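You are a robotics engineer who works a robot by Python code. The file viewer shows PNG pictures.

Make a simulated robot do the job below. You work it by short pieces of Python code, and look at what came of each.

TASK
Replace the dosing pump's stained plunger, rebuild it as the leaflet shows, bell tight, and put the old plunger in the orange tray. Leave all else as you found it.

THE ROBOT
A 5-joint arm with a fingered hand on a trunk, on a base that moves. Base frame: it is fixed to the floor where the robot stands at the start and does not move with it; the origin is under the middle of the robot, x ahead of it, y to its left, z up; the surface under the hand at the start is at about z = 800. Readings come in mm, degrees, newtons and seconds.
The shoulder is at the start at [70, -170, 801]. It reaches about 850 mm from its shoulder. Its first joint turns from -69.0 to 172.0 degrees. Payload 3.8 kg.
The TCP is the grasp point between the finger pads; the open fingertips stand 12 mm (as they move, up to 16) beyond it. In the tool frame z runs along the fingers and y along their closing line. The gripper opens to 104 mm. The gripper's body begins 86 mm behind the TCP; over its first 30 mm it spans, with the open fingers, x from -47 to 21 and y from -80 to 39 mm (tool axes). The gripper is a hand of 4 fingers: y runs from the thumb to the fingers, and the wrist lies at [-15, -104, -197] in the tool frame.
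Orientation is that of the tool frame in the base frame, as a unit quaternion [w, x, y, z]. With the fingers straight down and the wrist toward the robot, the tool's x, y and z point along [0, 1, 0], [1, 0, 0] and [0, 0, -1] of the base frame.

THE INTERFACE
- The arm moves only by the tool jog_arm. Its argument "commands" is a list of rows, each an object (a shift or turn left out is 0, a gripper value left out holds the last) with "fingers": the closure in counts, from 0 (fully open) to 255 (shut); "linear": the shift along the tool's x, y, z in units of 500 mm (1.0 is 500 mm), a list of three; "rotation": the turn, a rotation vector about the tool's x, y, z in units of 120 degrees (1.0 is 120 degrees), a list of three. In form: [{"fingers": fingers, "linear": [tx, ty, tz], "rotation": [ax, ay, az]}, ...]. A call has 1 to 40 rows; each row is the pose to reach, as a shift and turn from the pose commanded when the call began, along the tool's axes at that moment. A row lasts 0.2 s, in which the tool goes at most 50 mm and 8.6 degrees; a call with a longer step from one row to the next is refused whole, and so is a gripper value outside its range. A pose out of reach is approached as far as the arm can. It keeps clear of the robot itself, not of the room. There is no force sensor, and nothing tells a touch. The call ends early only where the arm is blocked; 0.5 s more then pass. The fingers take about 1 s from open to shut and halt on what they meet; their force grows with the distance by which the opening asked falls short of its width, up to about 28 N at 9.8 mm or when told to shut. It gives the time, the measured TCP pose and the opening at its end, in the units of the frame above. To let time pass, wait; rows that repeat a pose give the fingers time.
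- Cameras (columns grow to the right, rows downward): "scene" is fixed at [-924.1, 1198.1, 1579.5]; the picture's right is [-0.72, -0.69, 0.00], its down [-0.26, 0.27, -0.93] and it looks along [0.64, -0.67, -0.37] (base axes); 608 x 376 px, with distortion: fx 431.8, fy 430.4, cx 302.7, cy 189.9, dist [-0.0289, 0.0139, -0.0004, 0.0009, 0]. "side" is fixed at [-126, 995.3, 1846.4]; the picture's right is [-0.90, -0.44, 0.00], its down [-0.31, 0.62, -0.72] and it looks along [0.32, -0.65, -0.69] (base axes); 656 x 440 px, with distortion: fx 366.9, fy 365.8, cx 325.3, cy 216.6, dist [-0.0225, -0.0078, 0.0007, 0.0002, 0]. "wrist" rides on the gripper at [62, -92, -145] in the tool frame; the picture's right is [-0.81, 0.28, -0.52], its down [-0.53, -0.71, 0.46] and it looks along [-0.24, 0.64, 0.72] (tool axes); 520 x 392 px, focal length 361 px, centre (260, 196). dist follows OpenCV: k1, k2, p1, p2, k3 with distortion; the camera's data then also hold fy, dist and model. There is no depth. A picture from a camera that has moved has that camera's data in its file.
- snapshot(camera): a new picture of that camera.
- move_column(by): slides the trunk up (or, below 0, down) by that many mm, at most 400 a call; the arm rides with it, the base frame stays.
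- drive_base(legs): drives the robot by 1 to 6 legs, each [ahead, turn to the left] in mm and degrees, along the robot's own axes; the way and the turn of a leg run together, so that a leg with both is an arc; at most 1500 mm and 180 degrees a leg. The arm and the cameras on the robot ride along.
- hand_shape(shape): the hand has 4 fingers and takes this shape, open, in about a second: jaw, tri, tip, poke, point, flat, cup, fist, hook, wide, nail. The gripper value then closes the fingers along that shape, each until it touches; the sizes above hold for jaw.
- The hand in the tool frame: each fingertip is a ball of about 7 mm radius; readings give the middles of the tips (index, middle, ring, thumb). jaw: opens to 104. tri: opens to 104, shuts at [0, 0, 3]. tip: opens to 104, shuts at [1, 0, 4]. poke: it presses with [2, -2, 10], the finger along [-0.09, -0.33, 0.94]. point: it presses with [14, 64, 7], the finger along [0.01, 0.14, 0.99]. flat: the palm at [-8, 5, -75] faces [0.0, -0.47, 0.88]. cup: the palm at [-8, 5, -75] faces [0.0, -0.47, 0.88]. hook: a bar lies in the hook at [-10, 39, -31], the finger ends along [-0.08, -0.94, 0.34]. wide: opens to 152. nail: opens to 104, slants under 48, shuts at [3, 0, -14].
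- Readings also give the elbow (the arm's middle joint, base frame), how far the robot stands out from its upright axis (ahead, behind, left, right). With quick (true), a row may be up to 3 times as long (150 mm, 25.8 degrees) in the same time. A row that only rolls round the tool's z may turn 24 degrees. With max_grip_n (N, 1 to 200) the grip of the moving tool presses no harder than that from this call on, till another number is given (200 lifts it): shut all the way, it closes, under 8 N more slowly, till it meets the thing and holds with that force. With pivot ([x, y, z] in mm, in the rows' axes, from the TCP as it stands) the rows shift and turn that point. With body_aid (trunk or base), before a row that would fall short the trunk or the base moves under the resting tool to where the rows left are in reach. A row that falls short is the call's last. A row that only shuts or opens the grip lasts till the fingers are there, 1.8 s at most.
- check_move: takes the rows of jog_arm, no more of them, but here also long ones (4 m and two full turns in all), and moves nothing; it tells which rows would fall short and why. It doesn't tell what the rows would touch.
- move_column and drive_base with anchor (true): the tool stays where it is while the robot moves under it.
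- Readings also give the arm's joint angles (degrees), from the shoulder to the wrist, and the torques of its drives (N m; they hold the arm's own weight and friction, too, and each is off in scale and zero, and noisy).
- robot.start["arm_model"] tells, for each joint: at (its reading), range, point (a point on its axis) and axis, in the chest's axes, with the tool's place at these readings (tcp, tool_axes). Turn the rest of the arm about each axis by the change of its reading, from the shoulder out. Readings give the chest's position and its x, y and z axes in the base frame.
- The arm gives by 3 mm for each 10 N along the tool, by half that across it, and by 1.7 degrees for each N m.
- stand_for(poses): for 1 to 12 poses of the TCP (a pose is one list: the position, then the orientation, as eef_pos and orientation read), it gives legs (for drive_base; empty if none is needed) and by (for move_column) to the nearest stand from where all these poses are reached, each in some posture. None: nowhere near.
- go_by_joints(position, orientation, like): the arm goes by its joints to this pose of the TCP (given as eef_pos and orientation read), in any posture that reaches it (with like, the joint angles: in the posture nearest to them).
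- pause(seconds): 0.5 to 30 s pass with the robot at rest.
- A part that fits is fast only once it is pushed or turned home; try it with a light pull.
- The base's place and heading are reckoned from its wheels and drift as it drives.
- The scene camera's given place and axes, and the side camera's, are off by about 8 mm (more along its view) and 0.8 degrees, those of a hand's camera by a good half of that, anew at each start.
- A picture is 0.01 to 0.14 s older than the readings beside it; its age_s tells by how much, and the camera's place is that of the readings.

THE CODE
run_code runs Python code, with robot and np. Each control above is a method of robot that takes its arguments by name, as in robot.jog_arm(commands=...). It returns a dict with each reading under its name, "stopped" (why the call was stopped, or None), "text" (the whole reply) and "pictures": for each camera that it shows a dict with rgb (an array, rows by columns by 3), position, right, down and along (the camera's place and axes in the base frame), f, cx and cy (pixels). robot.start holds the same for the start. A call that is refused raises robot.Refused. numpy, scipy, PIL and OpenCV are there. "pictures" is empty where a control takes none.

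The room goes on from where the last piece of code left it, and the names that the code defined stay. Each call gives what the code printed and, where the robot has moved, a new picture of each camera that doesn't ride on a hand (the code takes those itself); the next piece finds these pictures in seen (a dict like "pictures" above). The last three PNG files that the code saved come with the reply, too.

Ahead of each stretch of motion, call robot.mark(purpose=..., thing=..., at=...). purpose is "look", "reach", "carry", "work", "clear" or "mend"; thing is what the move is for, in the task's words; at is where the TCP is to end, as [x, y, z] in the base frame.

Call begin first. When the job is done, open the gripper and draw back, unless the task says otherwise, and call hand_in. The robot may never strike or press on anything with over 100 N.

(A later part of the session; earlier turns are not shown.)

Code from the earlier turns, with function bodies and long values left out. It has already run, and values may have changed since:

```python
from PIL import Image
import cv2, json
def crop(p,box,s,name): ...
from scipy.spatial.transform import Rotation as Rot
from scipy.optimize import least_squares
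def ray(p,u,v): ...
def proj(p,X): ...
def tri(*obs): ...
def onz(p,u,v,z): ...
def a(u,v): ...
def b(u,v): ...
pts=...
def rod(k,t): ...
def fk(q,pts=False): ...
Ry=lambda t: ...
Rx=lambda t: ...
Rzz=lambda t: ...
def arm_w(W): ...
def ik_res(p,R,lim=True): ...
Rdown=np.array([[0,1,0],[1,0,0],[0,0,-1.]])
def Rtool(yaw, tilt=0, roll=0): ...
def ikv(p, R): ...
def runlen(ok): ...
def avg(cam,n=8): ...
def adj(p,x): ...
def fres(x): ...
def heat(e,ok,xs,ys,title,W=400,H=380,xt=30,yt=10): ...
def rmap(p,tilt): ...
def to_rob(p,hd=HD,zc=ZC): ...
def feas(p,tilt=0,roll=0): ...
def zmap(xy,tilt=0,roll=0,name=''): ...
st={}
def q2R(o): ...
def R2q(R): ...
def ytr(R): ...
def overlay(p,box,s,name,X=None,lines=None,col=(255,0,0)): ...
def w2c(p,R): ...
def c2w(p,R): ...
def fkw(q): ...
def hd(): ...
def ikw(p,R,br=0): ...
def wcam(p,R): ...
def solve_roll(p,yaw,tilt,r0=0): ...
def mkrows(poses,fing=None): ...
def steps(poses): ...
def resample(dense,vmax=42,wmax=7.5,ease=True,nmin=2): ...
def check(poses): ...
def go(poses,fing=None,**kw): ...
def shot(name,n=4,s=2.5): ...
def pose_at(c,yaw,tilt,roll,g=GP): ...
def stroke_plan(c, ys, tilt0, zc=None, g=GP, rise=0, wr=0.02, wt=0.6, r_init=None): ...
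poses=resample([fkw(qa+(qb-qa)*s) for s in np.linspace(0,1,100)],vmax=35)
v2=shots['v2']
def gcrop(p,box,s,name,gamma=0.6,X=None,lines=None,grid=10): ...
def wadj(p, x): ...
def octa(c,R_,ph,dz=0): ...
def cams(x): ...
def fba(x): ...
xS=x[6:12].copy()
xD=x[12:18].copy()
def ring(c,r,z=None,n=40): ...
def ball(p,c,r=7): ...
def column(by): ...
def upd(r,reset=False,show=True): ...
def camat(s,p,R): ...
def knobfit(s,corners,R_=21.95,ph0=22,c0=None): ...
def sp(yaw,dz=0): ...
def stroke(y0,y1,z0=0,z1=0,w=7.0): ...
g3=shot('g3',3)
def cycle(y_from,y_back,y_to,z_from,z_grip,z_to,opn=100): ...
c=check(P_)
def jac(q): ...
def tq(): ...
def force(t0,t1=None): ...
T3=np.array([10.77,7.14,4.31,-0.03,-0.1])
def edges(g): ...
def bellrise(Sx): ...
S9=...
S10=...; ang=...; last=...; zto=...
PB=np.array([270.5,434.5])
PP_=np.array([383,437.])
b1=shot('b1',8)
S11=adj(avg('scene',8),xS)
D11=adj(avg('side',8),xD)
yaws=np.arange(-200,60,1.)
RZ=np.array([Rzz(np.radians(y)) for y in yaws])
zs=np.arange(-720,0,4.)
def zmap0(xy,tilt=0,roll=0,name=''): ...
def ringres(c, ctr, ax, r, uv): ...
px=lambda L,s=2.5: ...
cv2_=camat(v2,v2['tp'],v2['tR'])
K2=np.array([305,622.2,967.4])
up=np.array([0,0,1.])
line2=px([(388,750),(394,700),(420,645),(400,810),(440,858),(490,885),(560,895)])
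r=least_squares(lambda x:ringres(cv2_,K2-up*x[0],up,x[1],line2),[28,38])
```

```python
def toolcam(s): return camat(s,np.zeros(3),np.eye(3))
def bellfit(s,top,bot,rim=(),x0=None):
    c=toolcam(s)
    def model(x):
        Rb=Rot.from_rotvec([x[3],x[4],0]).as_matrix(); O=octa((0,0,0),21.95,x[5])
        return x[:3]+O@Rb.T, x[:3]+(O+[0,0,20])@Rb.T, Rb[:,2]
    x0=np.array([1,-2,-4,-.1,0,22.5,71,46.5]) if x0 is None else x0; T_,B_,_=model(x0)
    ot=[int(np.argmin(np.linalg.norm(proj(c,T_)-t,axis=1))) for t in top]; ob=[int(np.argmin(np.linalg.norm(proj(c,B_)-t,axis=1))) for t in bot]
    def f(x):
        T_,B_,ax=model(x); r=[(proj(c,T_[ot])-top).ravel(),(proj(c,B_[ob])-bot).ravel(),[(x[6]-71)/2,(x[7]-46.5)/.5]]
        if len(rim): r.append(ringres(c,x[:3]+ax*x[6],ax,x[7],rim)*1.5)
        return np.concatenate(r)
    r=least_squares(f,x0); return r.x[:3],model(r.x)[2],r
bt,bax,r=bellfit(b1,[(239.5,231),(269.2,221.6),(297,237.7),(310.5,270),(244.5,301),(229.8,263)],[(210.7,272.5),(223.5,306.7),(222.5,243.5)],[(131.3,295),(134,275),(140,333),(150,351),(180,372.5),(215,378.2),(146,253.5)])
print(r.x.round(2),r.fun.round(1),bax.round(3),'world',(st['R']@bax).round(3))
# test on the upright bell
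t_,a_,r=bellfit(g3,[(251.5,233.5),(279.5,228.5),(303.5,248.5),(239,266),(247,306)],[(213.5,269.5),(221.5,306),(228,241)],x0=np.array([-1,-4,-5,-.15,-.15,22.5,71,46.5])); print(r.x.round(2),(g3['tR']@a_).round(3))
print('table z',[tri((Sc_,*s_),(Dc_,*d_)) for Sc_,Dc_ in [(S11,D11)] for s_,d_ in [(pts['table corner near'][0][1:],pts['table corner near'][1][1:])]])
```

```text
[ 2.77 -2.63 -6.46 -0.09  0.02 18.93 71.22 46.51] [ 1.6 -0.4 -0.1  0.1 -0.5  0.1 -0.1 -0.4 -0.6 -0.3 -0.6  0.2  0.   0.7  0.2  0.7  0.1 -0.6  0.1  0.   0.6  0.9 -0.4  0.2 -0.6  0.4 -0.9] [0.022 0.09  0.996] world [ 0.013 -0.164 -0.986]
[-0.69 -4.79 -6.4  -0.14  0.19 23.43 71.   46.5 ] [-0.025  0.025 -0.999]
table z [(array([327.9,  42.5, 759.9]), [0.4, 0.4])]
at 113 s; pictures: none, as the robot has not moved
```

```python
from scipy.optimize import brentq
def lean_for(ax):
    # tool orientation (yaw 0) that holds the tool-frame axis ax straight down
    ax=np.array(ax,float)/np.linalg.norm(ax); k=np.cross(ax,[0,0,1.]); s=np.linalg.norm(k)
    R=Rdown@(rod(k/s,np.arctan2(s,ax[2])) if s>1e-9 else np.eye(3)); return Rzz(-np.radians(ytr(R)[0]))@R
def curve(W,r=30,step=3):
    # polyline with rounded corners
    W=[np.array(w,float) for w in W]; out=[W[0]]
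    def line(a_,b_):
        n=max(1,int(np.linalg.norm(b_-a_)/step)); return [a_+(b_-a_)*t for t in np.linspace(0,1,n+1)[1:]]
    rs=r if hasattr(r,'__len__') else [r]*len(W)
    for i in range(1,len(W)-1):
        d0=W[i]-W[i-1]; d1=W[i+1]-W[i]; a_=W[i]-d0/np.linalg.norm(d0)*min(rs[i-1],np.linalg.norm(W[i]-out[-1])); b_=W[i]+d1/np.linalg.norm(d1)*min(rs[i-1],np.linalg.norm(d1)*(0.5 if i<len(W)-2 else 1))
        out+=line(out[-1],a_); n=max(2,int(np.linalg.norm(b_-a_)/step*1.2))
        out+=[(1-t)**2*a_+2*t*(1-t)*W[i]+t*t*b_ for t in np.linspace(0,1,n+1)[1:]]
    out+=line(out[-1],W[-1]); return np.array(out)
def solve_yaw(c,L,g,y0,span=25):
    ys=y0+np.arange(-span,span+.01,.5); R=np.array([Rzz(np.radians(y)) for y in ys])@L; p=np.array(c,float)-R@g
    q,e,ok=ikv((p-st['cp'])@st['C'],st['C'].T@R)[0]
    i=np.where((e[:-1]*e[1:]<=0)&ok[:-1]&ok[1:]&(e[1:]<e[:-1]+1e9))[0]
    if len(i)==0: raise ValueError(('no yaw',np.round(c),y0,np.nanmin(np.abs(np.where(ok,e,np.nan))) if ok.any() else None))
    i=i[np.argmin(np.abs(ys[i]-y0))]; return ys[i]+.5*e[i]/(e[i]-e[i+1])
def plan(W,g,L1=None,r=30,blend=(0,1),start=None):
    # move the tool-frame point g along W (from where it is), lean going to L1, yaw as the arm allows
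    p0,R0_=(st['pc'],st['Rc']) if start is None else start
    y=ytr(R0_)[0]; L0=Rzz(-np.radians(y))@R0_; L1=L0 if L1 is None else L1
    C=curve([p0+R0_@g]+list(W),r); s=np.r_[0,np.linalg.norm(np.diff(C,axis=0),axis=1).cumsum()]; s/=max(s[-1],1e-9)
    rv=Rot.from_matrix(L0.T@L1).as_rotvec(); out=[(p0,R0_)]
    for c,t in zip(C[1:],s[1:]):
        t=np.clip((t-blend[0])/(blend[1]-blend[0]),0,1); t=t*t*(3-2*t); L=L0@Rot.from_rotvec(rv*t).as_matrix()
        y=solve_yaw(c,L,g,y); R=Rzz(np.radians(y))@L; out.append((c-R@g,R))
    return out
def show(poses,k=1):
    for p,R in poses[::-k][::-1]: q,e,ok=ikw(p,R); print(p.round(),ytr(R).round(1),q.round(),round(e,2),ok)
st['cp'][2]=1471.0
GB=bt+bax*71   # centre of the bell's rim in the tool frame
print('rim now',st['pc']+st['Rc']@GB)
LB=lean_for(bax)
dense=plan([(PB[0]+10,PB[1]+45,968),(PB[0],PB[1],860),(PB[0],PB[1],774)],GB,LB,r=[70,50],blend=(0,.5))
poses=resample(dense,vmax=28,wmax=5); show(poses); print([(p+R@GB).round().tolist() for p,R in poses]); c=check(poses); print(c)
```

```text
rim now [303.84253556 612.48513408 982.54785339]
Traceback (most recent call last):
  File "code41", line 40, in <module>
    dense=plan([(PB[0]+10,PB[1]+45,968),(PB[0],PB[1],860),(PB[0],PB[1],774)],GB,LB,r=[70,50],blend=(0,.5))
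  File "code41", line 32, in plan
    y=solve_yaw(c,L,g,y); R=Rzz(np.radians(y))@L; out.append((c-R@g,R))
  File "code41", line 22, in solve_yaw
    if len(i)==0: raise ValueError(('no yaw',np.round(c),y0,np.nanmin(np.abs(np.where(ok,e,np.nan))) if ok.any() else None))
                  ^^^^^^^^^^^^^^^^^^^^^^^^^^^^^^^^^^^^^^^^^^^^^^^^^^^^^^^^^^^^^^^^^^^^^^^^^^^^^^^^^^^^^^^^^^^^^^^^^^^^^^^^^^
ValueError: ('no yaw', array([300., 591., 980.]), np.float64(6.384686459217491), np.float64(0.2685532800042486))
at 113 s; pictures: none, as the robot has not moved
```

```python
def plan2(W,g,L1,y1,r=30,hard0=0.0,hard1=0.15,start=None,n=26,blend=(0,1)):
    # as plan, but the lean may give between the hard ends; y1: guess of the final yaw
    p0,R0_=(st['pc'],st['Rc']) if start is None else start
    y0=ytr(R0_)[0]; L0=Rzz(-np.radians(y0))@R0_
    C=curve([p0+R0_@g]+list(W),r,2); s=np.r_[0,np.linalg.norm(np.diff(C,axis=0),axis=1).cumsum()]; s/=s[-1]
    T=np.linspace(0,1,n); Cn=np.array([np.interp(T,s,C[:,k]) for k in range(3)]).T
    rv=Rot.from_matrix(L0.T@L1).as_rotvec(); tb=np.clip((T-blend[0])/(blend[1]-blend[0]),0,1); Ln=L0@Rot.from_rotvec(np.outer(tb*tb*(3-2*tb),rv)).as_matrix()
    w=np.where((T>=1-hard1)|(T<=hard0),6,0.25)
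    def kin(x):
        X=np.vstack([[y0,0,0],x.reshape(-1,3)]); R=Rot.from_rotvec(np.outer(np.radians(X[:,0]),[0,0,1])).as_matrix()@Rot.from_rotvec(np.radians(np.c_[X[:,1:],np.zeros(n)])).as_matrix()@Ln
        p=Cn-R@g; return X,p,R,ikv((p-st['cp'])@st['C'],st['C'].T@R)[0]
    def f(x):
        X,p,R,(q,e,ok)=kin(x)
        return np.r_[e[1:]*8,(X[1:,1:]*w[1:,None]).ravel(),np.diff(X[:,0])*.15,np.diff(X[:,0],2)*.5,np.diff(X[:,1:],2,axis=0).ravel()*1.5,np.maximum(0,-111-q[:,3])*2,np.maximum(0,q[:,2]-138)*2]
    s_=least_squares(f,np.c_[np.linspace(y0,y1,n)[1:],np.zeros((n-1,2))].ravel(),max_nfev=60); X,p,R,(q,e,ok)=kin(s_.x)
    print('max e',np.abs(e[1:]).max().round(2),'max lean',np.linalg.norm(X[:,1:],axis=1).max().round(1),'ok',ok.all(),'yaw',X[[0,-1],0].round(1))
    # densify on the true curve
    Xd=np.array([np.interp(s,T,X[:,k]) for k in range(3)]).T; tb=np.clip((s-blend[0])/(blend[1]-blend[0]),0,1)
    Rd=Rot.from_rotvec(np.outer(np.radians(Xd[:,0]),[0,0,1])).as_matrix()@Rot.from_rotvec(np.radians(np.c_[Xd[:,1:],np.zeros(len(s))])).as_matrix()@L0@Rot.from_rotvec(np.outer(tb*tb*(3-2*tb),rv)).as_matrix()
    return list(zip(C-Rd@g,Rd))
for z in (774,860,900): print(solve_yaw((PB[0],PB[1],z),LB,GB,60,60))
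dense=plan2([(PB[0]+10,PB[1]+45,968),(PB[0],PB[1],860),(PB[0],PB[1],774)],GB,LB,65,r=[70,50],blend=(0,.8))
poses=resample(dense,vmax=30,wmax=6); show(poses); print([(p+R@GB).round().tolist() for p,R in poses]); c=check(poses); print(c)
```

```text
68.16177864976021
49.11728196830724
25.006008054933808
max e 0.01 max lean 4.0 ok True yaw [26.  68.2]
[ 304.  611. 1045.] [ 24.5   8.4 -10.2] [  24.   33.   75. -101.   66.] 0.11 True
[ 300.  590. 1043.] [ 21.9   7.4 -10.4] [  20.   33.   81. -105.   70.] 0.01 True
[ 294.  562. 1040.] [ 19.6   6.  -10. ] [  15.   34.   88. -109.   75.] 0.02 True
[ 288.  534. 1036.] [18.9  4.7 -9.2] [   9.   34.   95. -111.   79.] 0.03 True
[ 283.  507. 1027.] [20.1  3.7 -8. ] [   3.   34.  102. -110.   83.] 0.04 True
[ 279.  483. 1012.] [23.5  3.4 -6.4] [  -3.   34.  107. -107.   85.] 0.03 True
[277. 465. 992.] [28.9  3.6 -4.7] [ -10.   34.  109. -100.   85.] 0.01 True
[276. 454. 972.] [34.6  4.1 -3.4] [-14.  34. 109. -92.  83.] 0.0 True
[275. 447. 953.] [40.3  4.5 -2.5] [-18.  34. 108. -84.  81.] -0.0 True
[275. 442. 935.] [46.1  4.8 -1.8] [-20.  34. 106. -77.  77.] -0.02 True
[275. 438. 916.] [51.9  5.1 -1.3] [-22.  33. 104. -69.  73.] -0.0 True
[274. 436. 896.] [57.7  5.2 -1.2] [-22.  32. 100. -62.  68.] -0.03 True
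[274. 435. 870.] [63.4  5.2 -1.3] [-21.  31.  94. -54.  61.] -0.02 True
[274. 435. 849.] [66.8  5.2 -1.3] [-20.  29.  89. -48.  57.] -0.01 True
[274. 435. 838.] [68.2  5.2 -1.3] [-19.  28.  86. -46.  55.] 0.0 True
[[302.0, 603.0, 981.0], [298.0, 582.0, 979.0], [294.0, 555.0, 976.0], [289.0, 528.0, 972.0], [284.0, 503.0, 963.0], [280.0, 480.0, 948.0], [277.0, 464.0, 927.0], [275.0, 454.0, 908.0], [273.0, 447.0, 889.0], [272.0, 442.0, 871.0], [271.0, 438.0, 852.0], [271.0, 435.0, 831.0], [270.0, 434.0, 806.0], [270.0, 434.0, 784.0], [270.0, 434.0, 774.0]]
every row is in reach
at 113 s; pictures: scene, side
```

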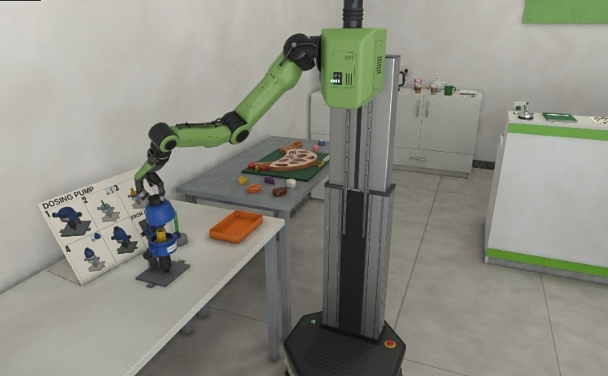

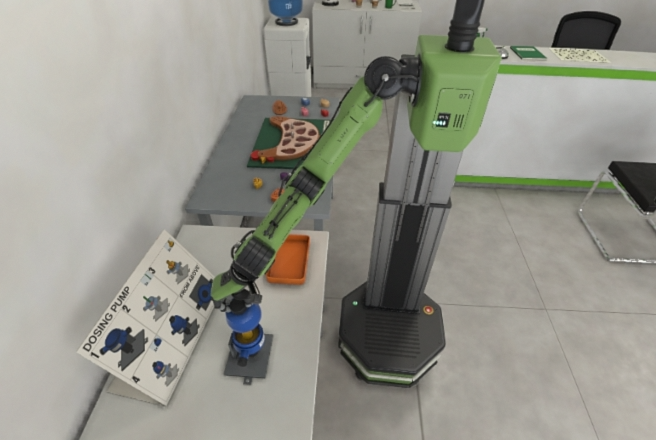

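```python
go(poses); b2=shot('b2',6); S12=adj(avg('scene',8),xS); D12=adj(avg('side',8),xD); T_free=tq()
rim=st['p']+st['R']@GB; print(rim)
A=gcrop(S12,(135,200,235,290),8,None,0.8,lines=[ring(rim,46.5),ring(rim,46.5,762)]); B=gcrop(D12,(220,280,320,370),8,None,0.8,lines=[ring(rim,46.5),ring(rim,46.5,762)])
Image.fromarray(np.hstack([A,B])).save('a.png')
```

```text
t 116.8 p [275.7, 437.3, 836.9] ytr [68.2  5.2 -1.5] w 33.2 q [-19.2  28.1  85.8 -45.9  54.7] chest [0.8, 0.2, 1471.2] base [1.7, 3.2, 109.0] tq [2.14 6.03 4.6  0.34 0.  ]  
  err [ 1.7  2.  -1.5] [-0.1 -0.2  0.1] travel [-923.0, 17.0]
[272.44489319 436.3631261  772.49721007]
at 117 s; pictures: scene, side, b2.png, a.png
```

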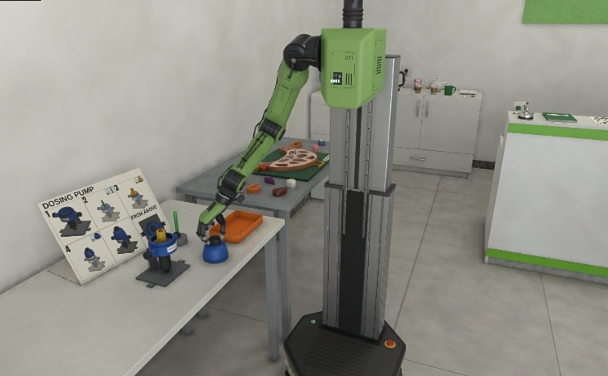

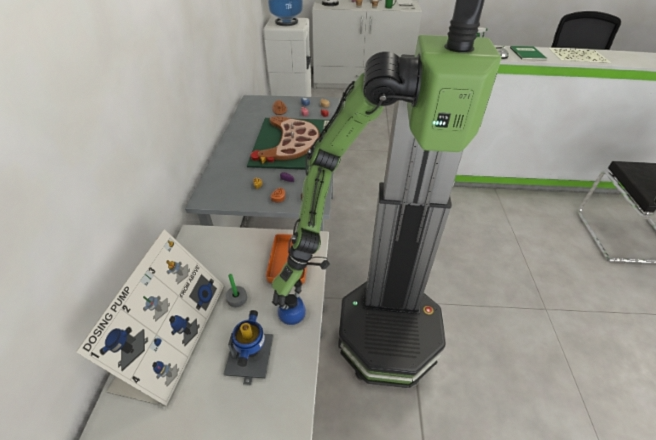

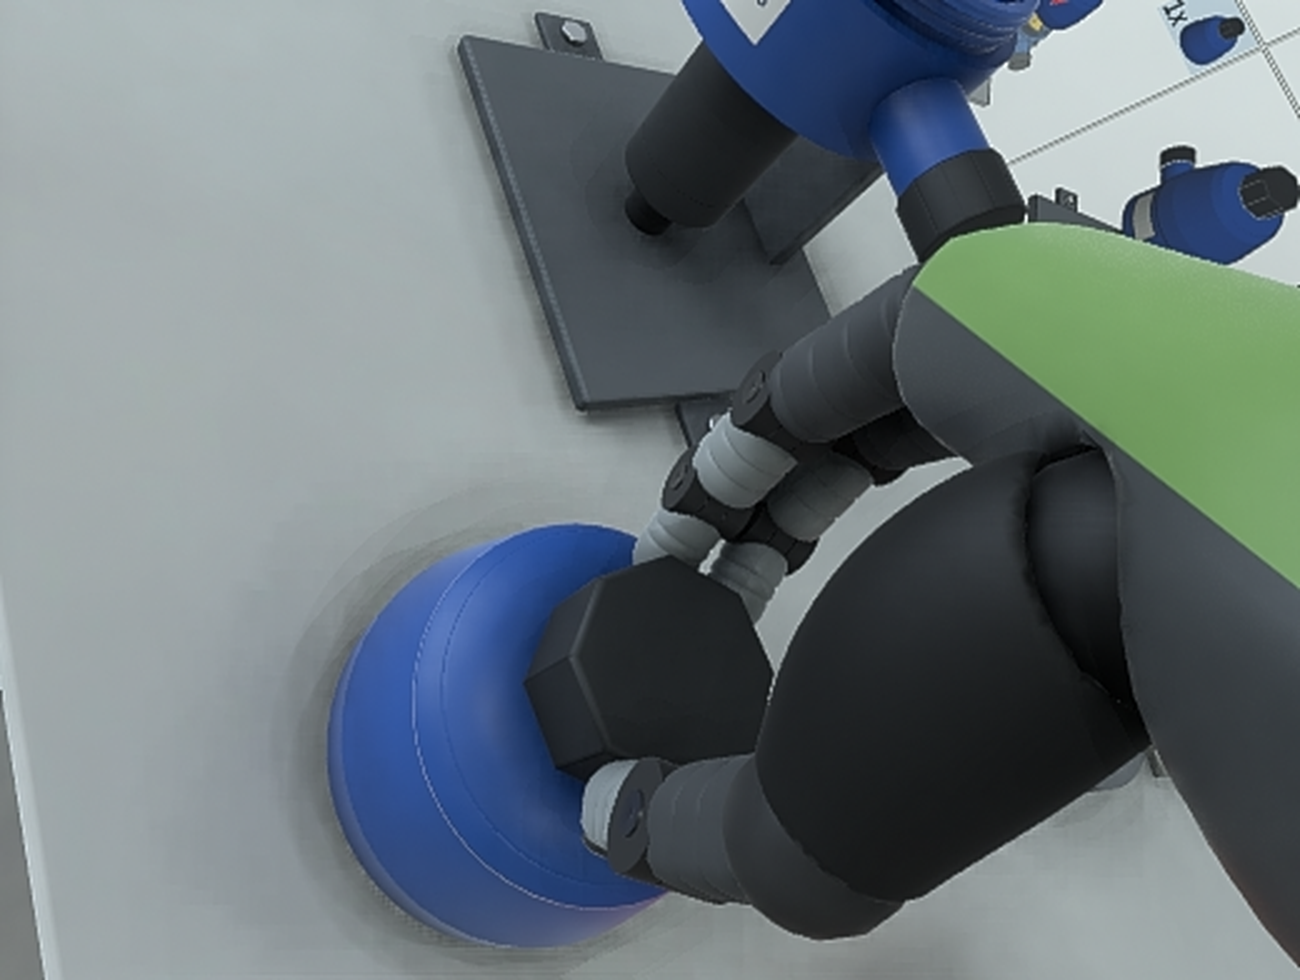

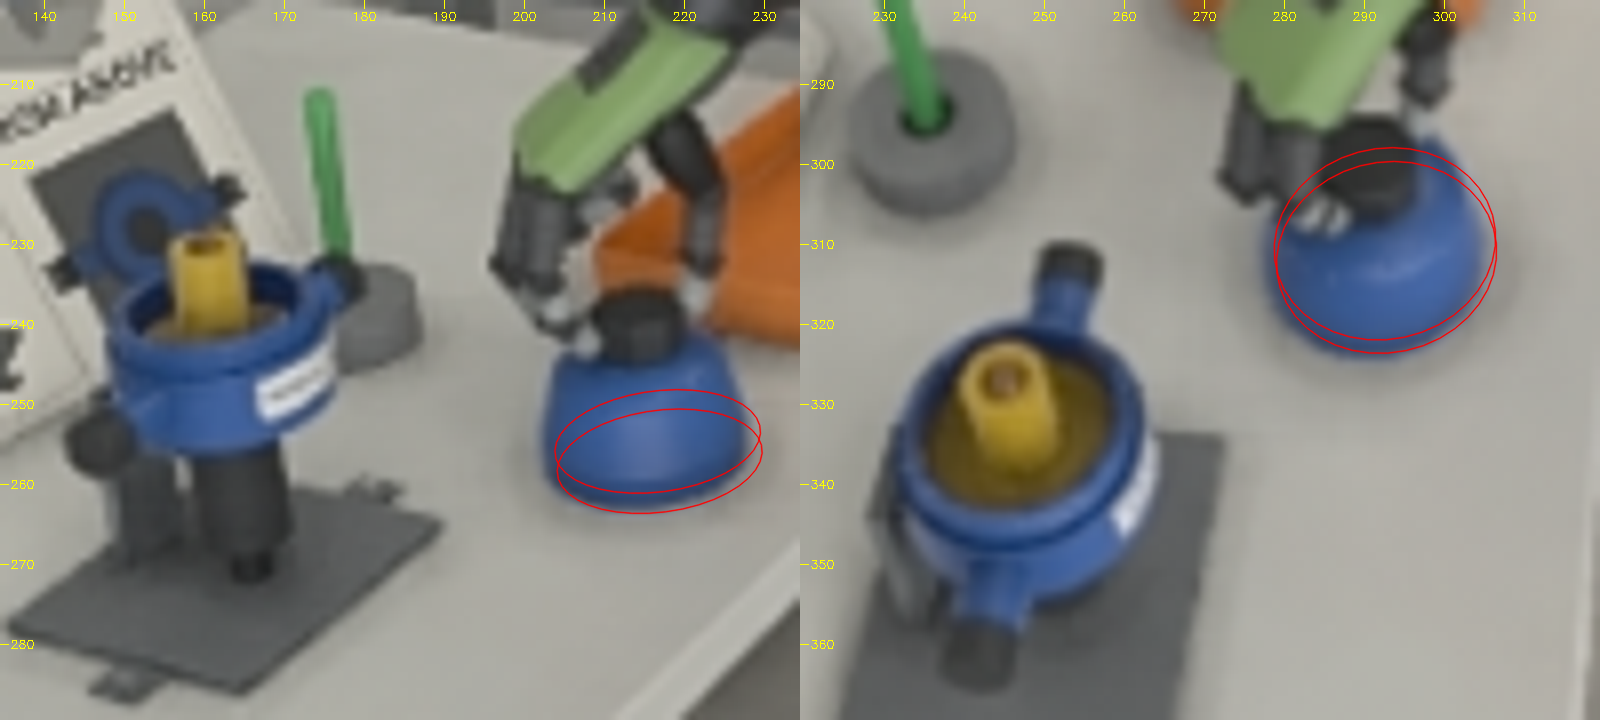

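```python
cam=lambda s:camat(s,s['tp'],s['tR'])
A=gcrop(b2,(170,0,250,40),8,None,0.7); B=gcrop(b2,(210,140,290,180),8,None,0.7); C=gcrop(g3,(0,280,80,320),8,None,0.7); E_=gcrop(g3,(130,352,210,392),8,None,0.7)
Image.fromarray(np.vstack([np.hstack([A,B]),np.hstack([C,E_])])).save('a.png')
print(tri((S12,215.2,255.9),(D12,291.2,311.7)))
print(tri((cam(b2),187,15),(cam(g3),20.5,301)),tri((cam(b2),233,160.5),(cam(g3),165.5,385)))
```

```text
(array([274.1, 442.8, 768.2]), [0.4, 0.4])
(array([233.6, 666.3, 769.9]), [0.9, 0.9]) (array([285.6, 538.7, 767.2]), [0.1, 0.1])
at 117 s; pictures: a.png
```

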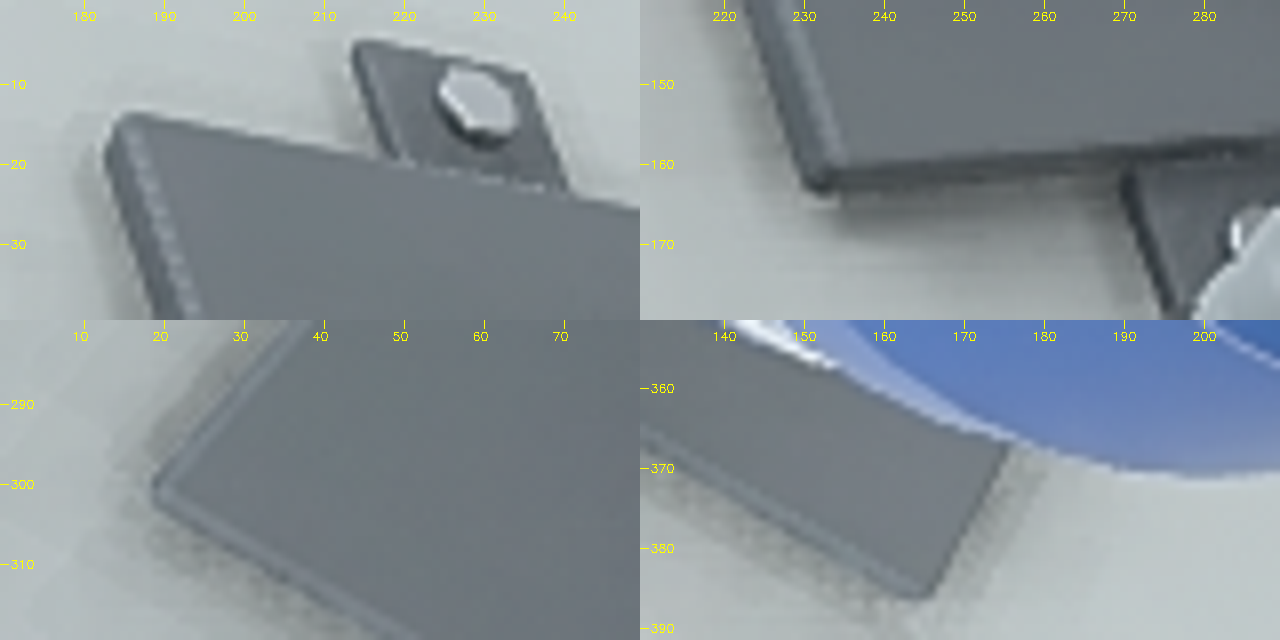

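```python
def vmove(dz,g,n=None,dxy=(0,0),vmax=25):
    c=st['pc']+st['Rc']@g+[dxy[0],dxy[1],dz]; d=plan([c],g); return resample(d,vmax=vmax,nmin=n or 2)
go(vmove(-8,GB,3)); print(force(T_free)); b3=shot('b3',4)
```

```text
t 117.7 p [272.4, 438.2, 833.5] ytr [69.3  4.9 -1.5] w 33.2 q [-18.8  27.7  84.5 -44.3  53.5] chest [0.3, -2.3, 1470.7] base [1.7, 3.2, 108.9] tq [-0.65  2.16  1.84  0.03 -0.18]  
  err [-1.5  2.8  3.1] [ 0.2 -0.3  0.2] travel [-923.0, 17.0]
[ -2.43   0.34 -13.33   0.19]
at 118 s; pictures: scene, side, b3.png
```

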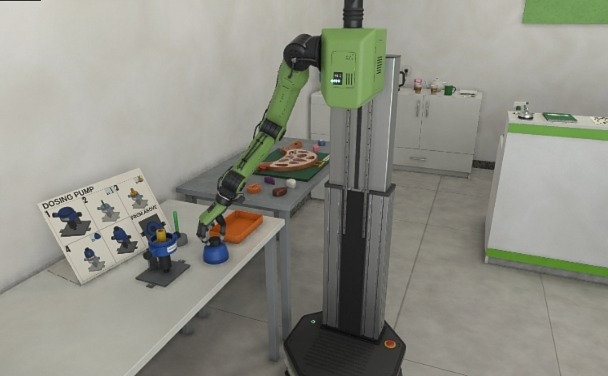

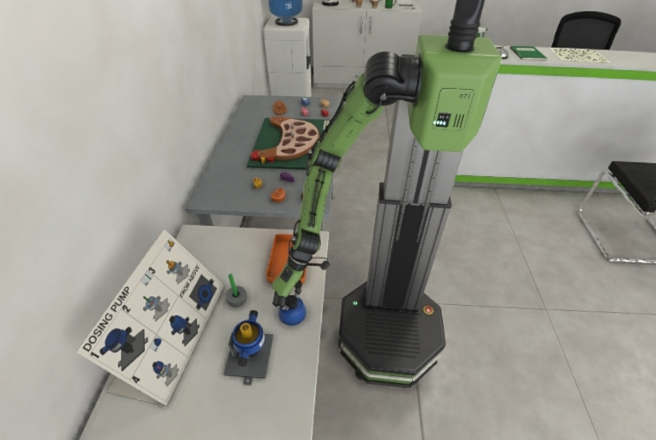

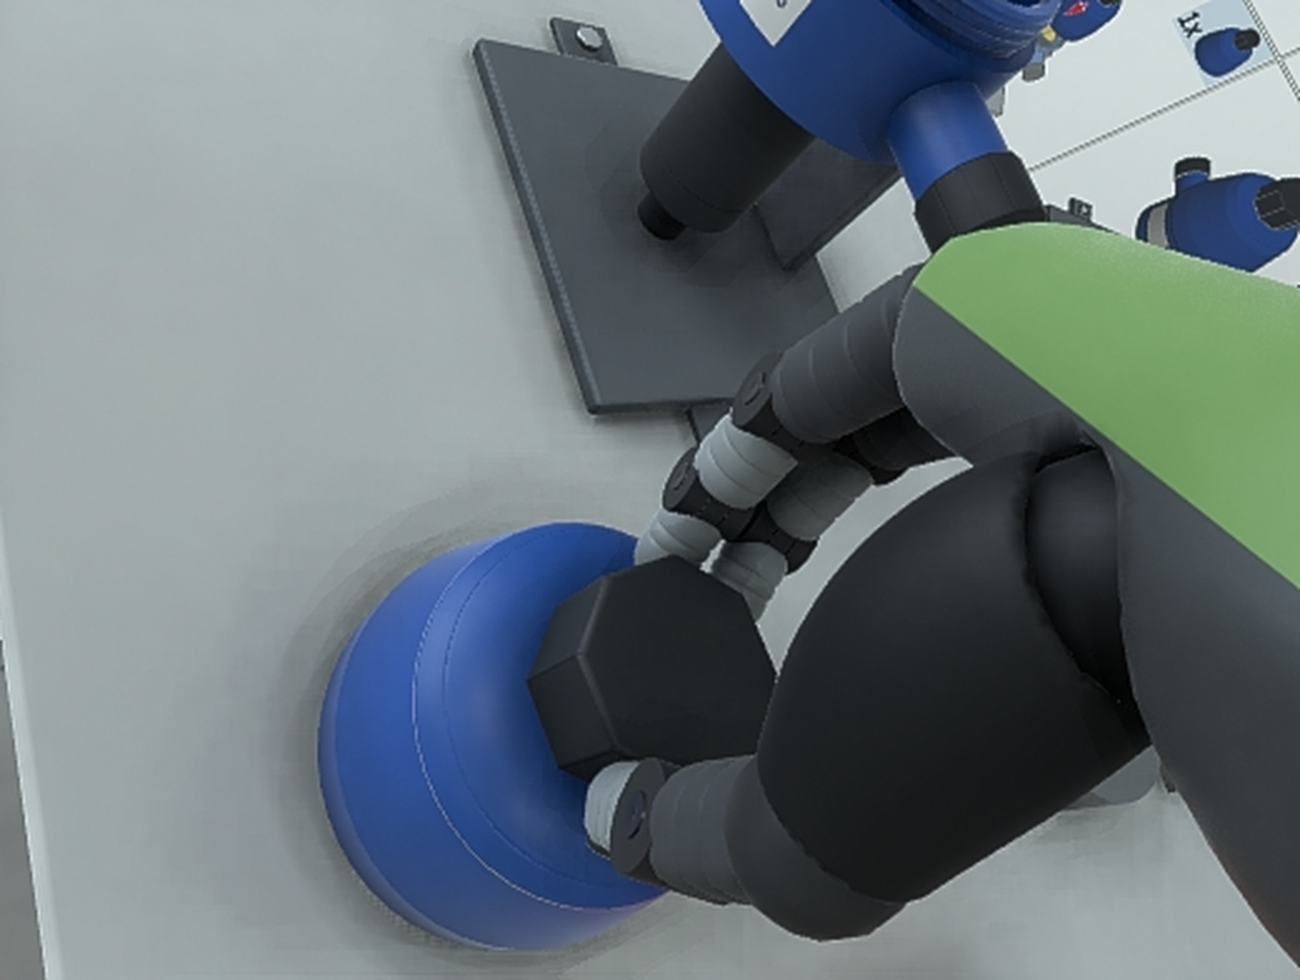

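```python
BELL_PARK=(st['pc'].copy()+[0,0,3.5],st['Rc'].copy())
L0_=Rdown.copy(); Z3=np.zeros(3); AXP=np.array([306.2,620.0])
p0,R0c=st['pc'],st['Rc']
dense=plan2([(p0[0]+1,p0[1]+1,905),(288,520,985),(AXP[0],AXP[1],980)],Z3,L0_,36,r=[45,60],hard0=0.1,hard1=0.05,blend=(.1,.9))
poses=[(p0+[0,0,1.5],R0c),(p0+[0,0,3],R0c)]+resample(dense[2:],vmax=36,wmax=7); show(poses,2); c=check(poses); print(c)
if c.startswith('every'):
    robot.mark(purpose='clear',thing='bell',at=(p0+[0,0,60]).round().tolist())
    go(poses[:5],[110,95,95,95,95]) if False else None
    robot.mark(purpose='reach',thing='yellow piston',at=[306,620,925])
    go(poses,[110]+[95]*(len(poses)-1)); p1=shot('p1',8); print(st['r']['fingertips'])
```

```text
max e 0.0 max lean 0.6 ok True yaw [69.1 43. ]
[274. 435. 833.] [69.1  5.2 -1.3] [-19.  28.  85. -44.  54.] 0.15 True
[275. 437. 872.] [62.9  5.1 -1.2] [-21.  31.  94. -55.  62.] -0.01 True
[279. 464. 931.] [50.   3.3 -1. ] [-18.  34. 103. -72.  74.] 0.01 True
[288. 518. 971.] [41.7  0.9 -0.5] [ -8.  35. 101. -81.  76.] 0.01 True
[300. 583. 982.] [41.4 -0.  -0. ] [  3.  35.  89. -78.  70.] -0.0 True
[306. 620. 980.] [43.  0.  0.] [ 10.  34.  79. -73.  65.] -0.0 True
every row is in reach
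t 120.5 p [306.0, 620.8, 977.9] ytr [43.2  0.2 -0.2] w 65.1 q [ 10.4  33.4  78.4 -73.2  64.3] chest [-0.9, 0.6, 1470.0] base [1.7, 3.1, 109.0] tq [7.98 7.42 4.45 0.22 0.02]  
  err [-0.2  0.8 -2.1] [-0.3 -0.   0.2] travel [-923.0, 17.0]
[[9.1, 39.0, 3.9], [-8.9, 40.3, 4.5], [-25.1, -6.5, -55.1], [-0.3, -40.8, 2.3]]
at 120 s; pictures: scene, side, p1.png
```

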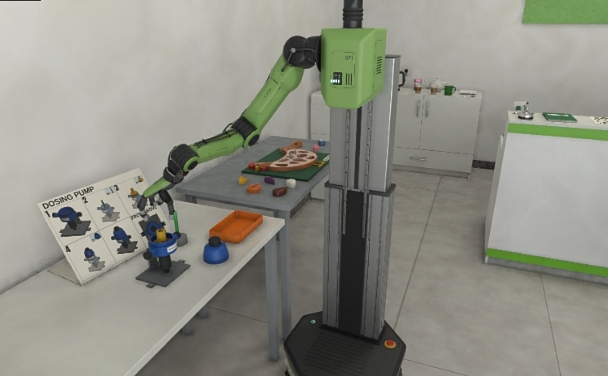

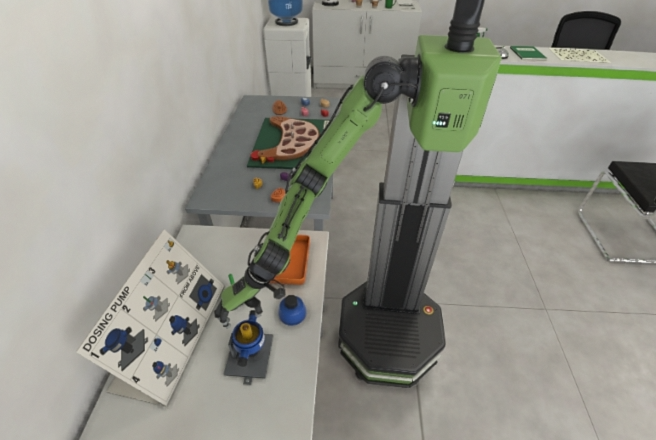

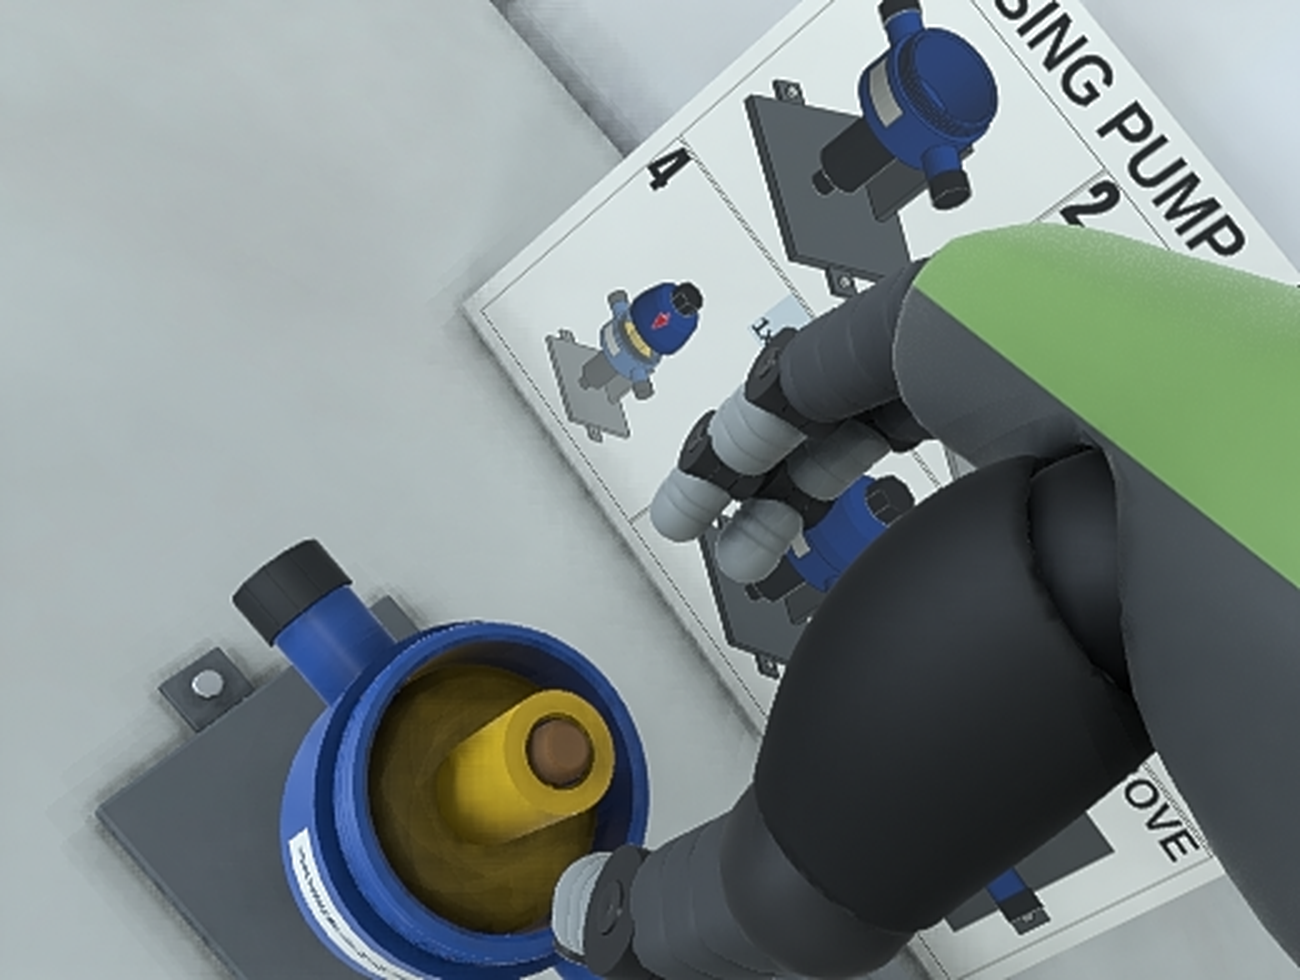

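```python
def edgefit(s,c,curve_fn,x0,free,search=3,iters=3,prior=None,keep=None,chan=None):
    # fit model curves (list of Nx3) to the strongest nearby colour edges
    im=cv2.GaussianBlur(s['rgb'].astype(np.float32),(0,0),0.7); x=np.array(x0,float)
    for it in range(iters):
        X=curve_fn(x); U=[];N=[];I=[]
        for k,Xk in enumerate(X):
            uv=proj(c,Xk); t=np.gradient(uv,axis=0); n=np.c_[t[:,1],-t[:,0]]; n/=np.linalg.norm(n,axis=1)[:,None]; ds=np.arange(-search,search+.01,.25)
            for j in range(len(uv)):
                if keep is not None and not keep(k,uv[j]): continue
                Q=(uv[j]+ds[:,None]*n[j]).astype(np.float32)
                if Q.min()<1 or Q[:,0].max()>im.shape[1]-2 or Q[:,1].max()>im.shape[0]-2: continue
                v=cv2.remap(im,Q[None,:,0].copy(),Q[None,:,1].copy(),cv2.INTER_CUBIC)[0]; g=np.linalg.norm(v[2:]-v[:-2],axis=1); i=np.argmax(g)
                if g[i]<2.5 or i==0 or i==len(g)-1: continue
                U.append(Q[i+1]);N.append(n[j]);I.append((k,j))
        U=np.array(U,float);N=np.array(N)
        def f(z):
            y=x.copy(); y[free]=z; X=curve_fn(y); uv=proj(c,np.array([X[k][j] for k,j in I])); r=((uv-U)*N).sum(1)
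            return r if prior is None else np.r_[r,prior(y)]
        r=least_squares(f,x[free],loss='cauchy',f_scale=0.4); x[free]=r.x; search=max(1.5,search*.6)
    return x,len(U),round(float(np.median(np.abs(r.fun))),2)
S13=adj(avg('scene',8),xS); D13=adj(avg('side',8),xD)
print('stem top, fixed cams',tri((S13,160.1,230.1),(D13,245.0,327.2)),' with wrist',tri((cam(p1),222.5,300.8),(S13,160.1,230.1)))
for z in (925,930,935): print(onz(cam(p1),222.5,300.8,z))
gcrop(p1,(105,230,275,392),6,'a.png',0.7)
```

```text
stem top, fixed cams (array([304.2, 624.2, 931.8]), [0.9, 0.9])  with wrist (array([304.2, 620.6, 930.2]), [2.7, 2.7])
[305.1 618.8 925. ]
[302.3 618.5 930. ]
[299.5 618.2 935. ]
at 120 s; pictures: a.png
```

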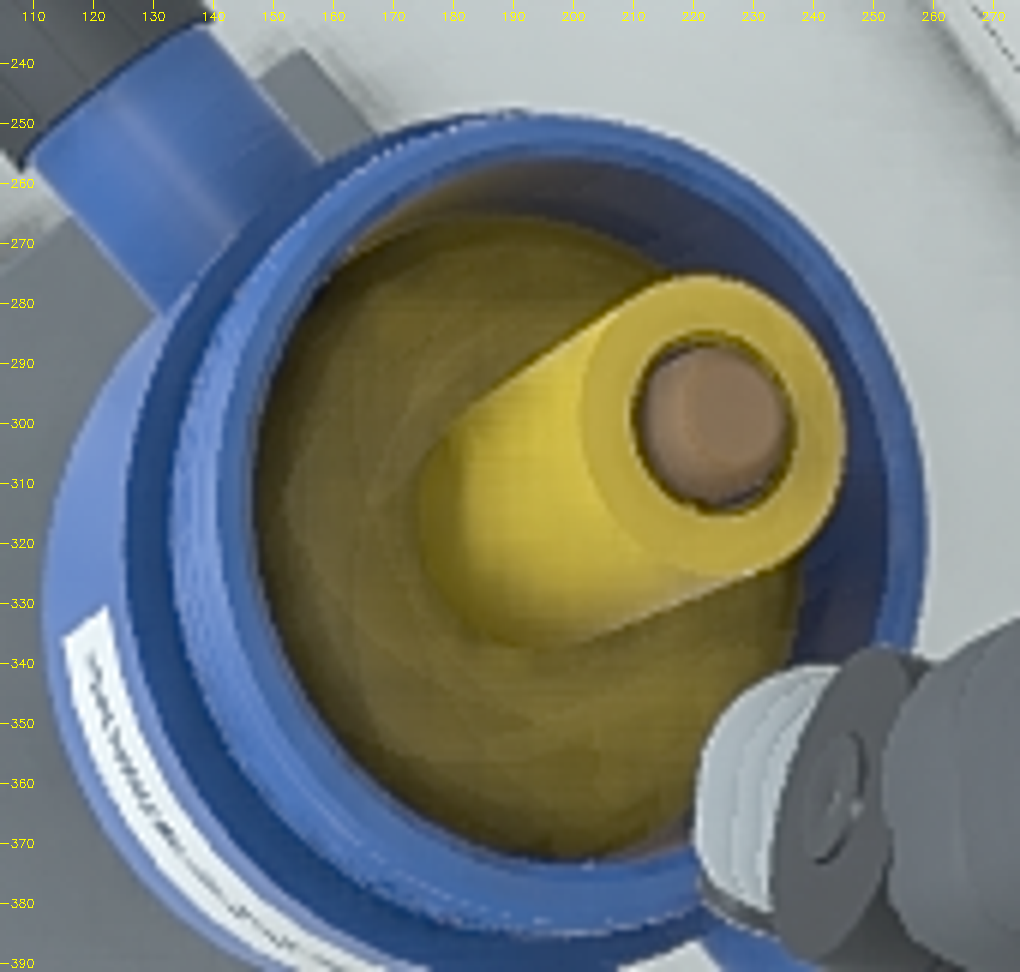

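```python
dense=plan([(304.8,619.2,955),(304.8,619.2,925)],Z3,r=10); poses=resample(dense,vmax=20); go(poses,125); p2=shot('p2',8); print(st['r']['fingertips'])
gcrop(p2,(130,190,330,392),5,'a.png',0.7)
```

```text
t 121.8 p [304.8, 619.2, 924.0] ytr [51.6  0.1 -0.3] w 52.2 q [  9.7  31.   68.8 -58.5  57.7] chest [-0.8, 0.4, 1470.0] base [1.7, 3.2, 109.0] tq [ 8.15  6.66  4.64  0.31 -0.07]  
  err [ 0.  0. -1.] [-0.3 -0.1 -0.1] travel [-923.0, 17.0]
[[9.1, 33.0, 4.2], [-9.0, 33.9, 3.7], [-25.1, -6.5, -55.1], [0.3, -34.3, 3.7]]
at 122 s; pictures: scene, side, p2.png, a.png
```

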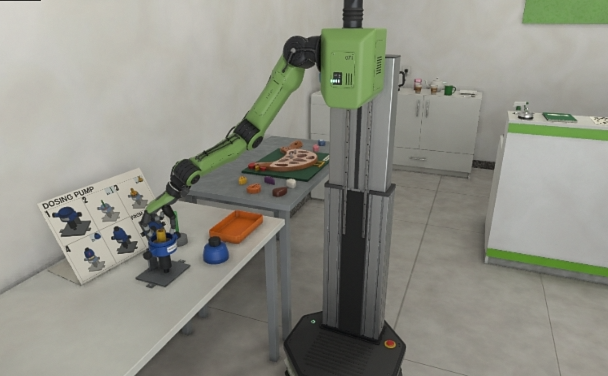

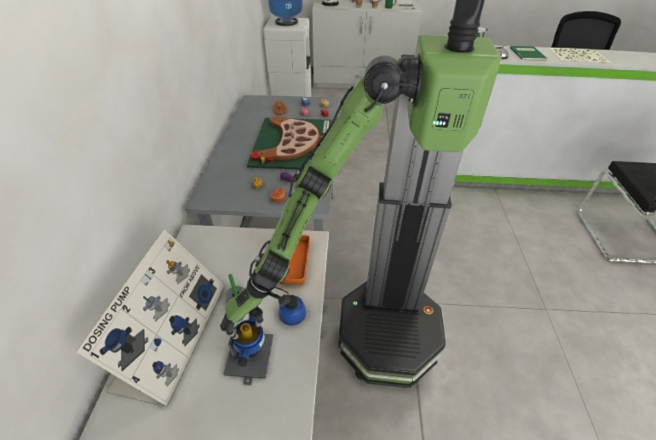

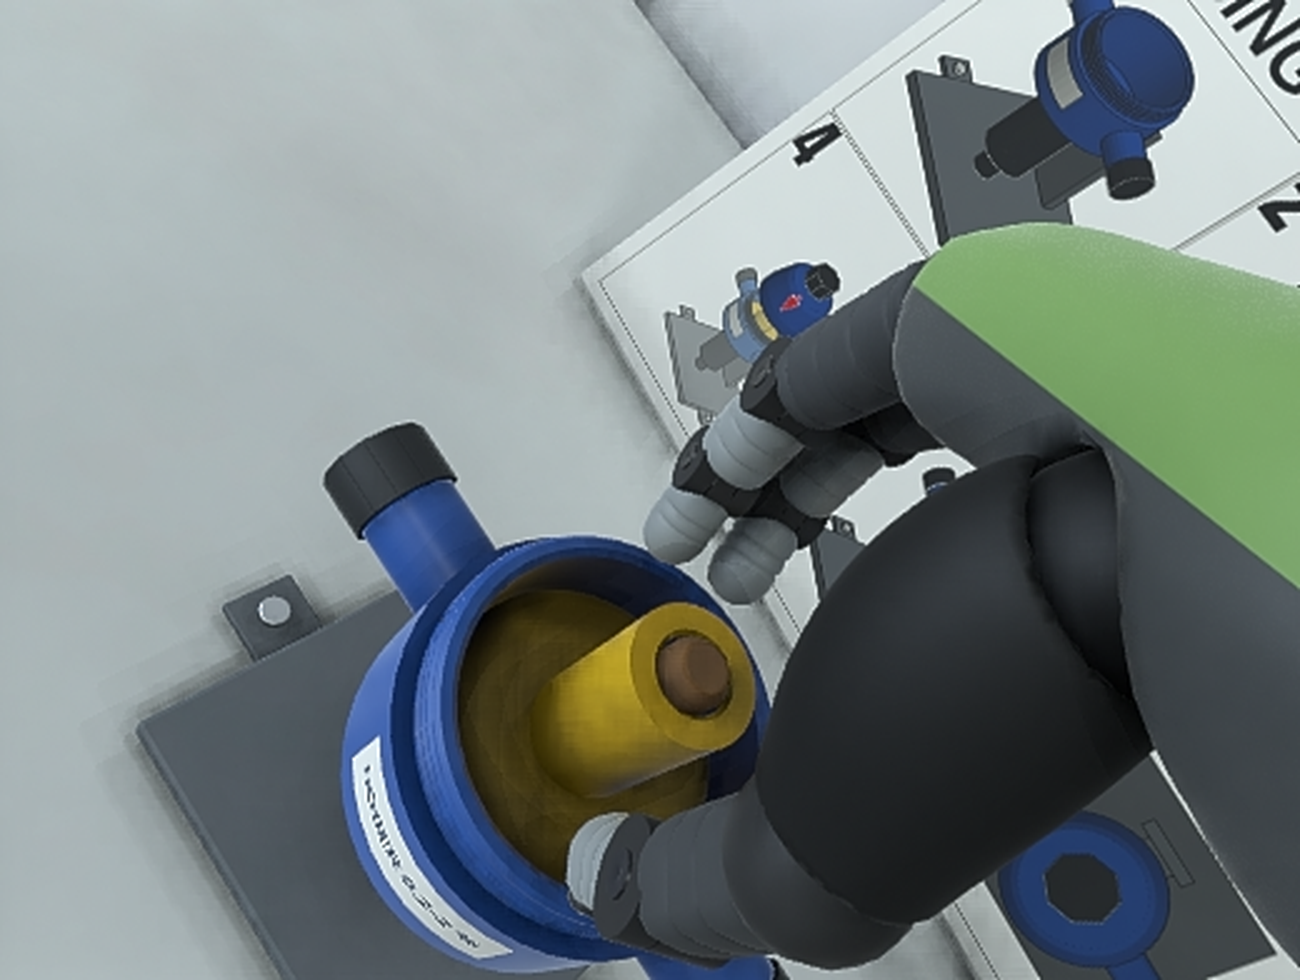

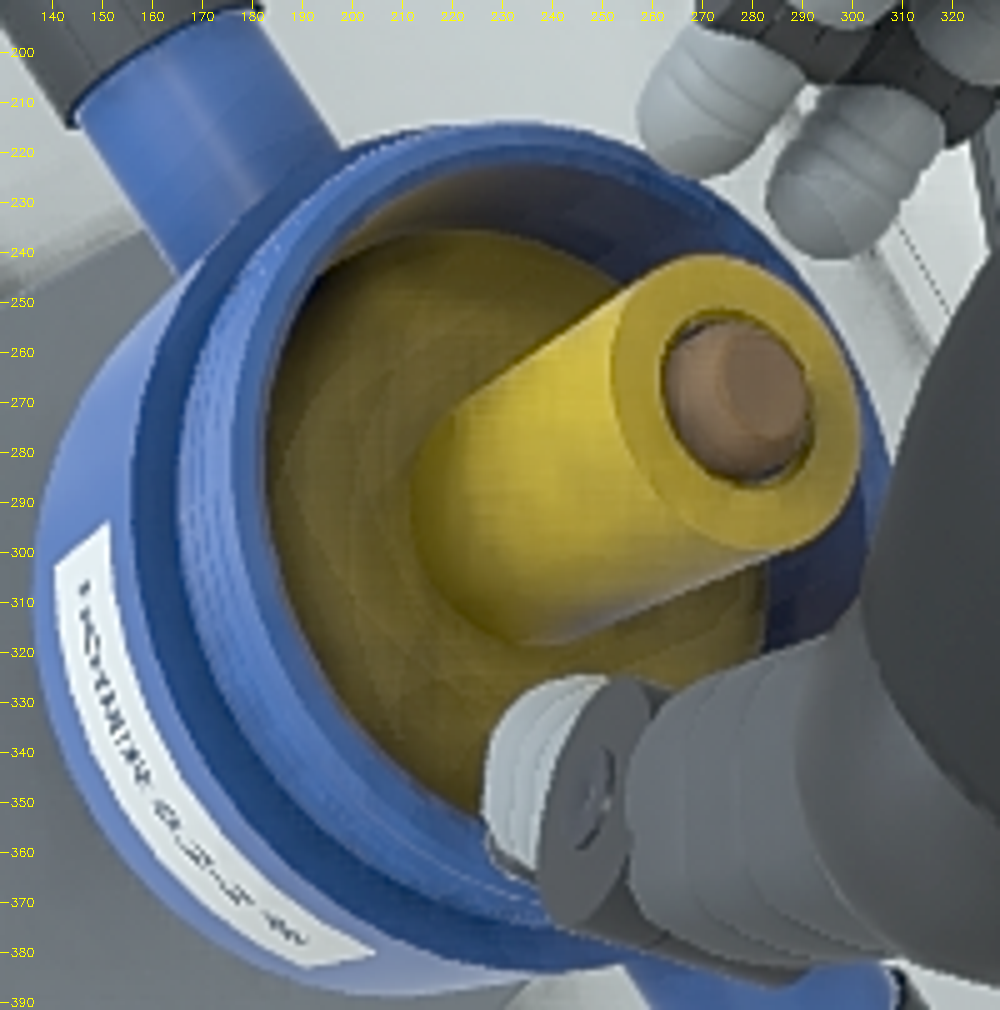

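```python
print(tri((cam(p1),223.2,300.3),(cam(p2),276.6,269.8)))
for s in (p1,p2):
    x,n,m=edgefit(s,cam(s),lambda x:[ring(x[:3],x[3],n=60),ring(x[:3],x[4],n=40)],[303.5,618.6,928,14,8.2],[0,1,2,4]); print('stem r14',x.round(2),n,m,(s['tR'].T@(x[:3]-s['tp'])).round(1))
    keep=lambda k,uv: not(uv[0]>220 and uv[1]>322) and uv[0]<290 and np.linalg.norm(uv-proj(cam(s),x[:3])[0])>33
    for z in (898,902):
        c0=onz(cam(s),*( (199.5,314.5) if s is p1 else (243,291)),z)
        y,n,m=edgefit(s,cam(s),lambda x:[ring(x[:3],x[3],n=90)],[*c0,36.5],[0,1,3],search=5,keep=keep); print('neck in',y.round(2),n,m)
gcrop(cam(p2),(130,190,330,392),5,'a.png',0.7,lines=[ring(x[:3],14),ring(x[:3],x[4]),ring(y[:3],y[3])])
```

```text
(array([304.7, 618.2, 927.4]), [0.7, 0.7])
stem r14 [303.16 618.66 930.2   14.     8.62] 97 0.23 [ 0.6 -3.4 47.7]
neck in [302.51 620.95 898.    36.57] 46 0.44
neck in [301.11 619.03 902.    36.77] 45 0.38
stem r14 [303.7  617.5  930.14  14.     8.66] 90 0.21 [-0.2 -2.  -6.1]
neck in [305.08 617.27 898.    38.14] 39 0.25
neck in [301.96 617.26 902.    36.89] 39 0.35
at 122 s; pictures: a.png
```

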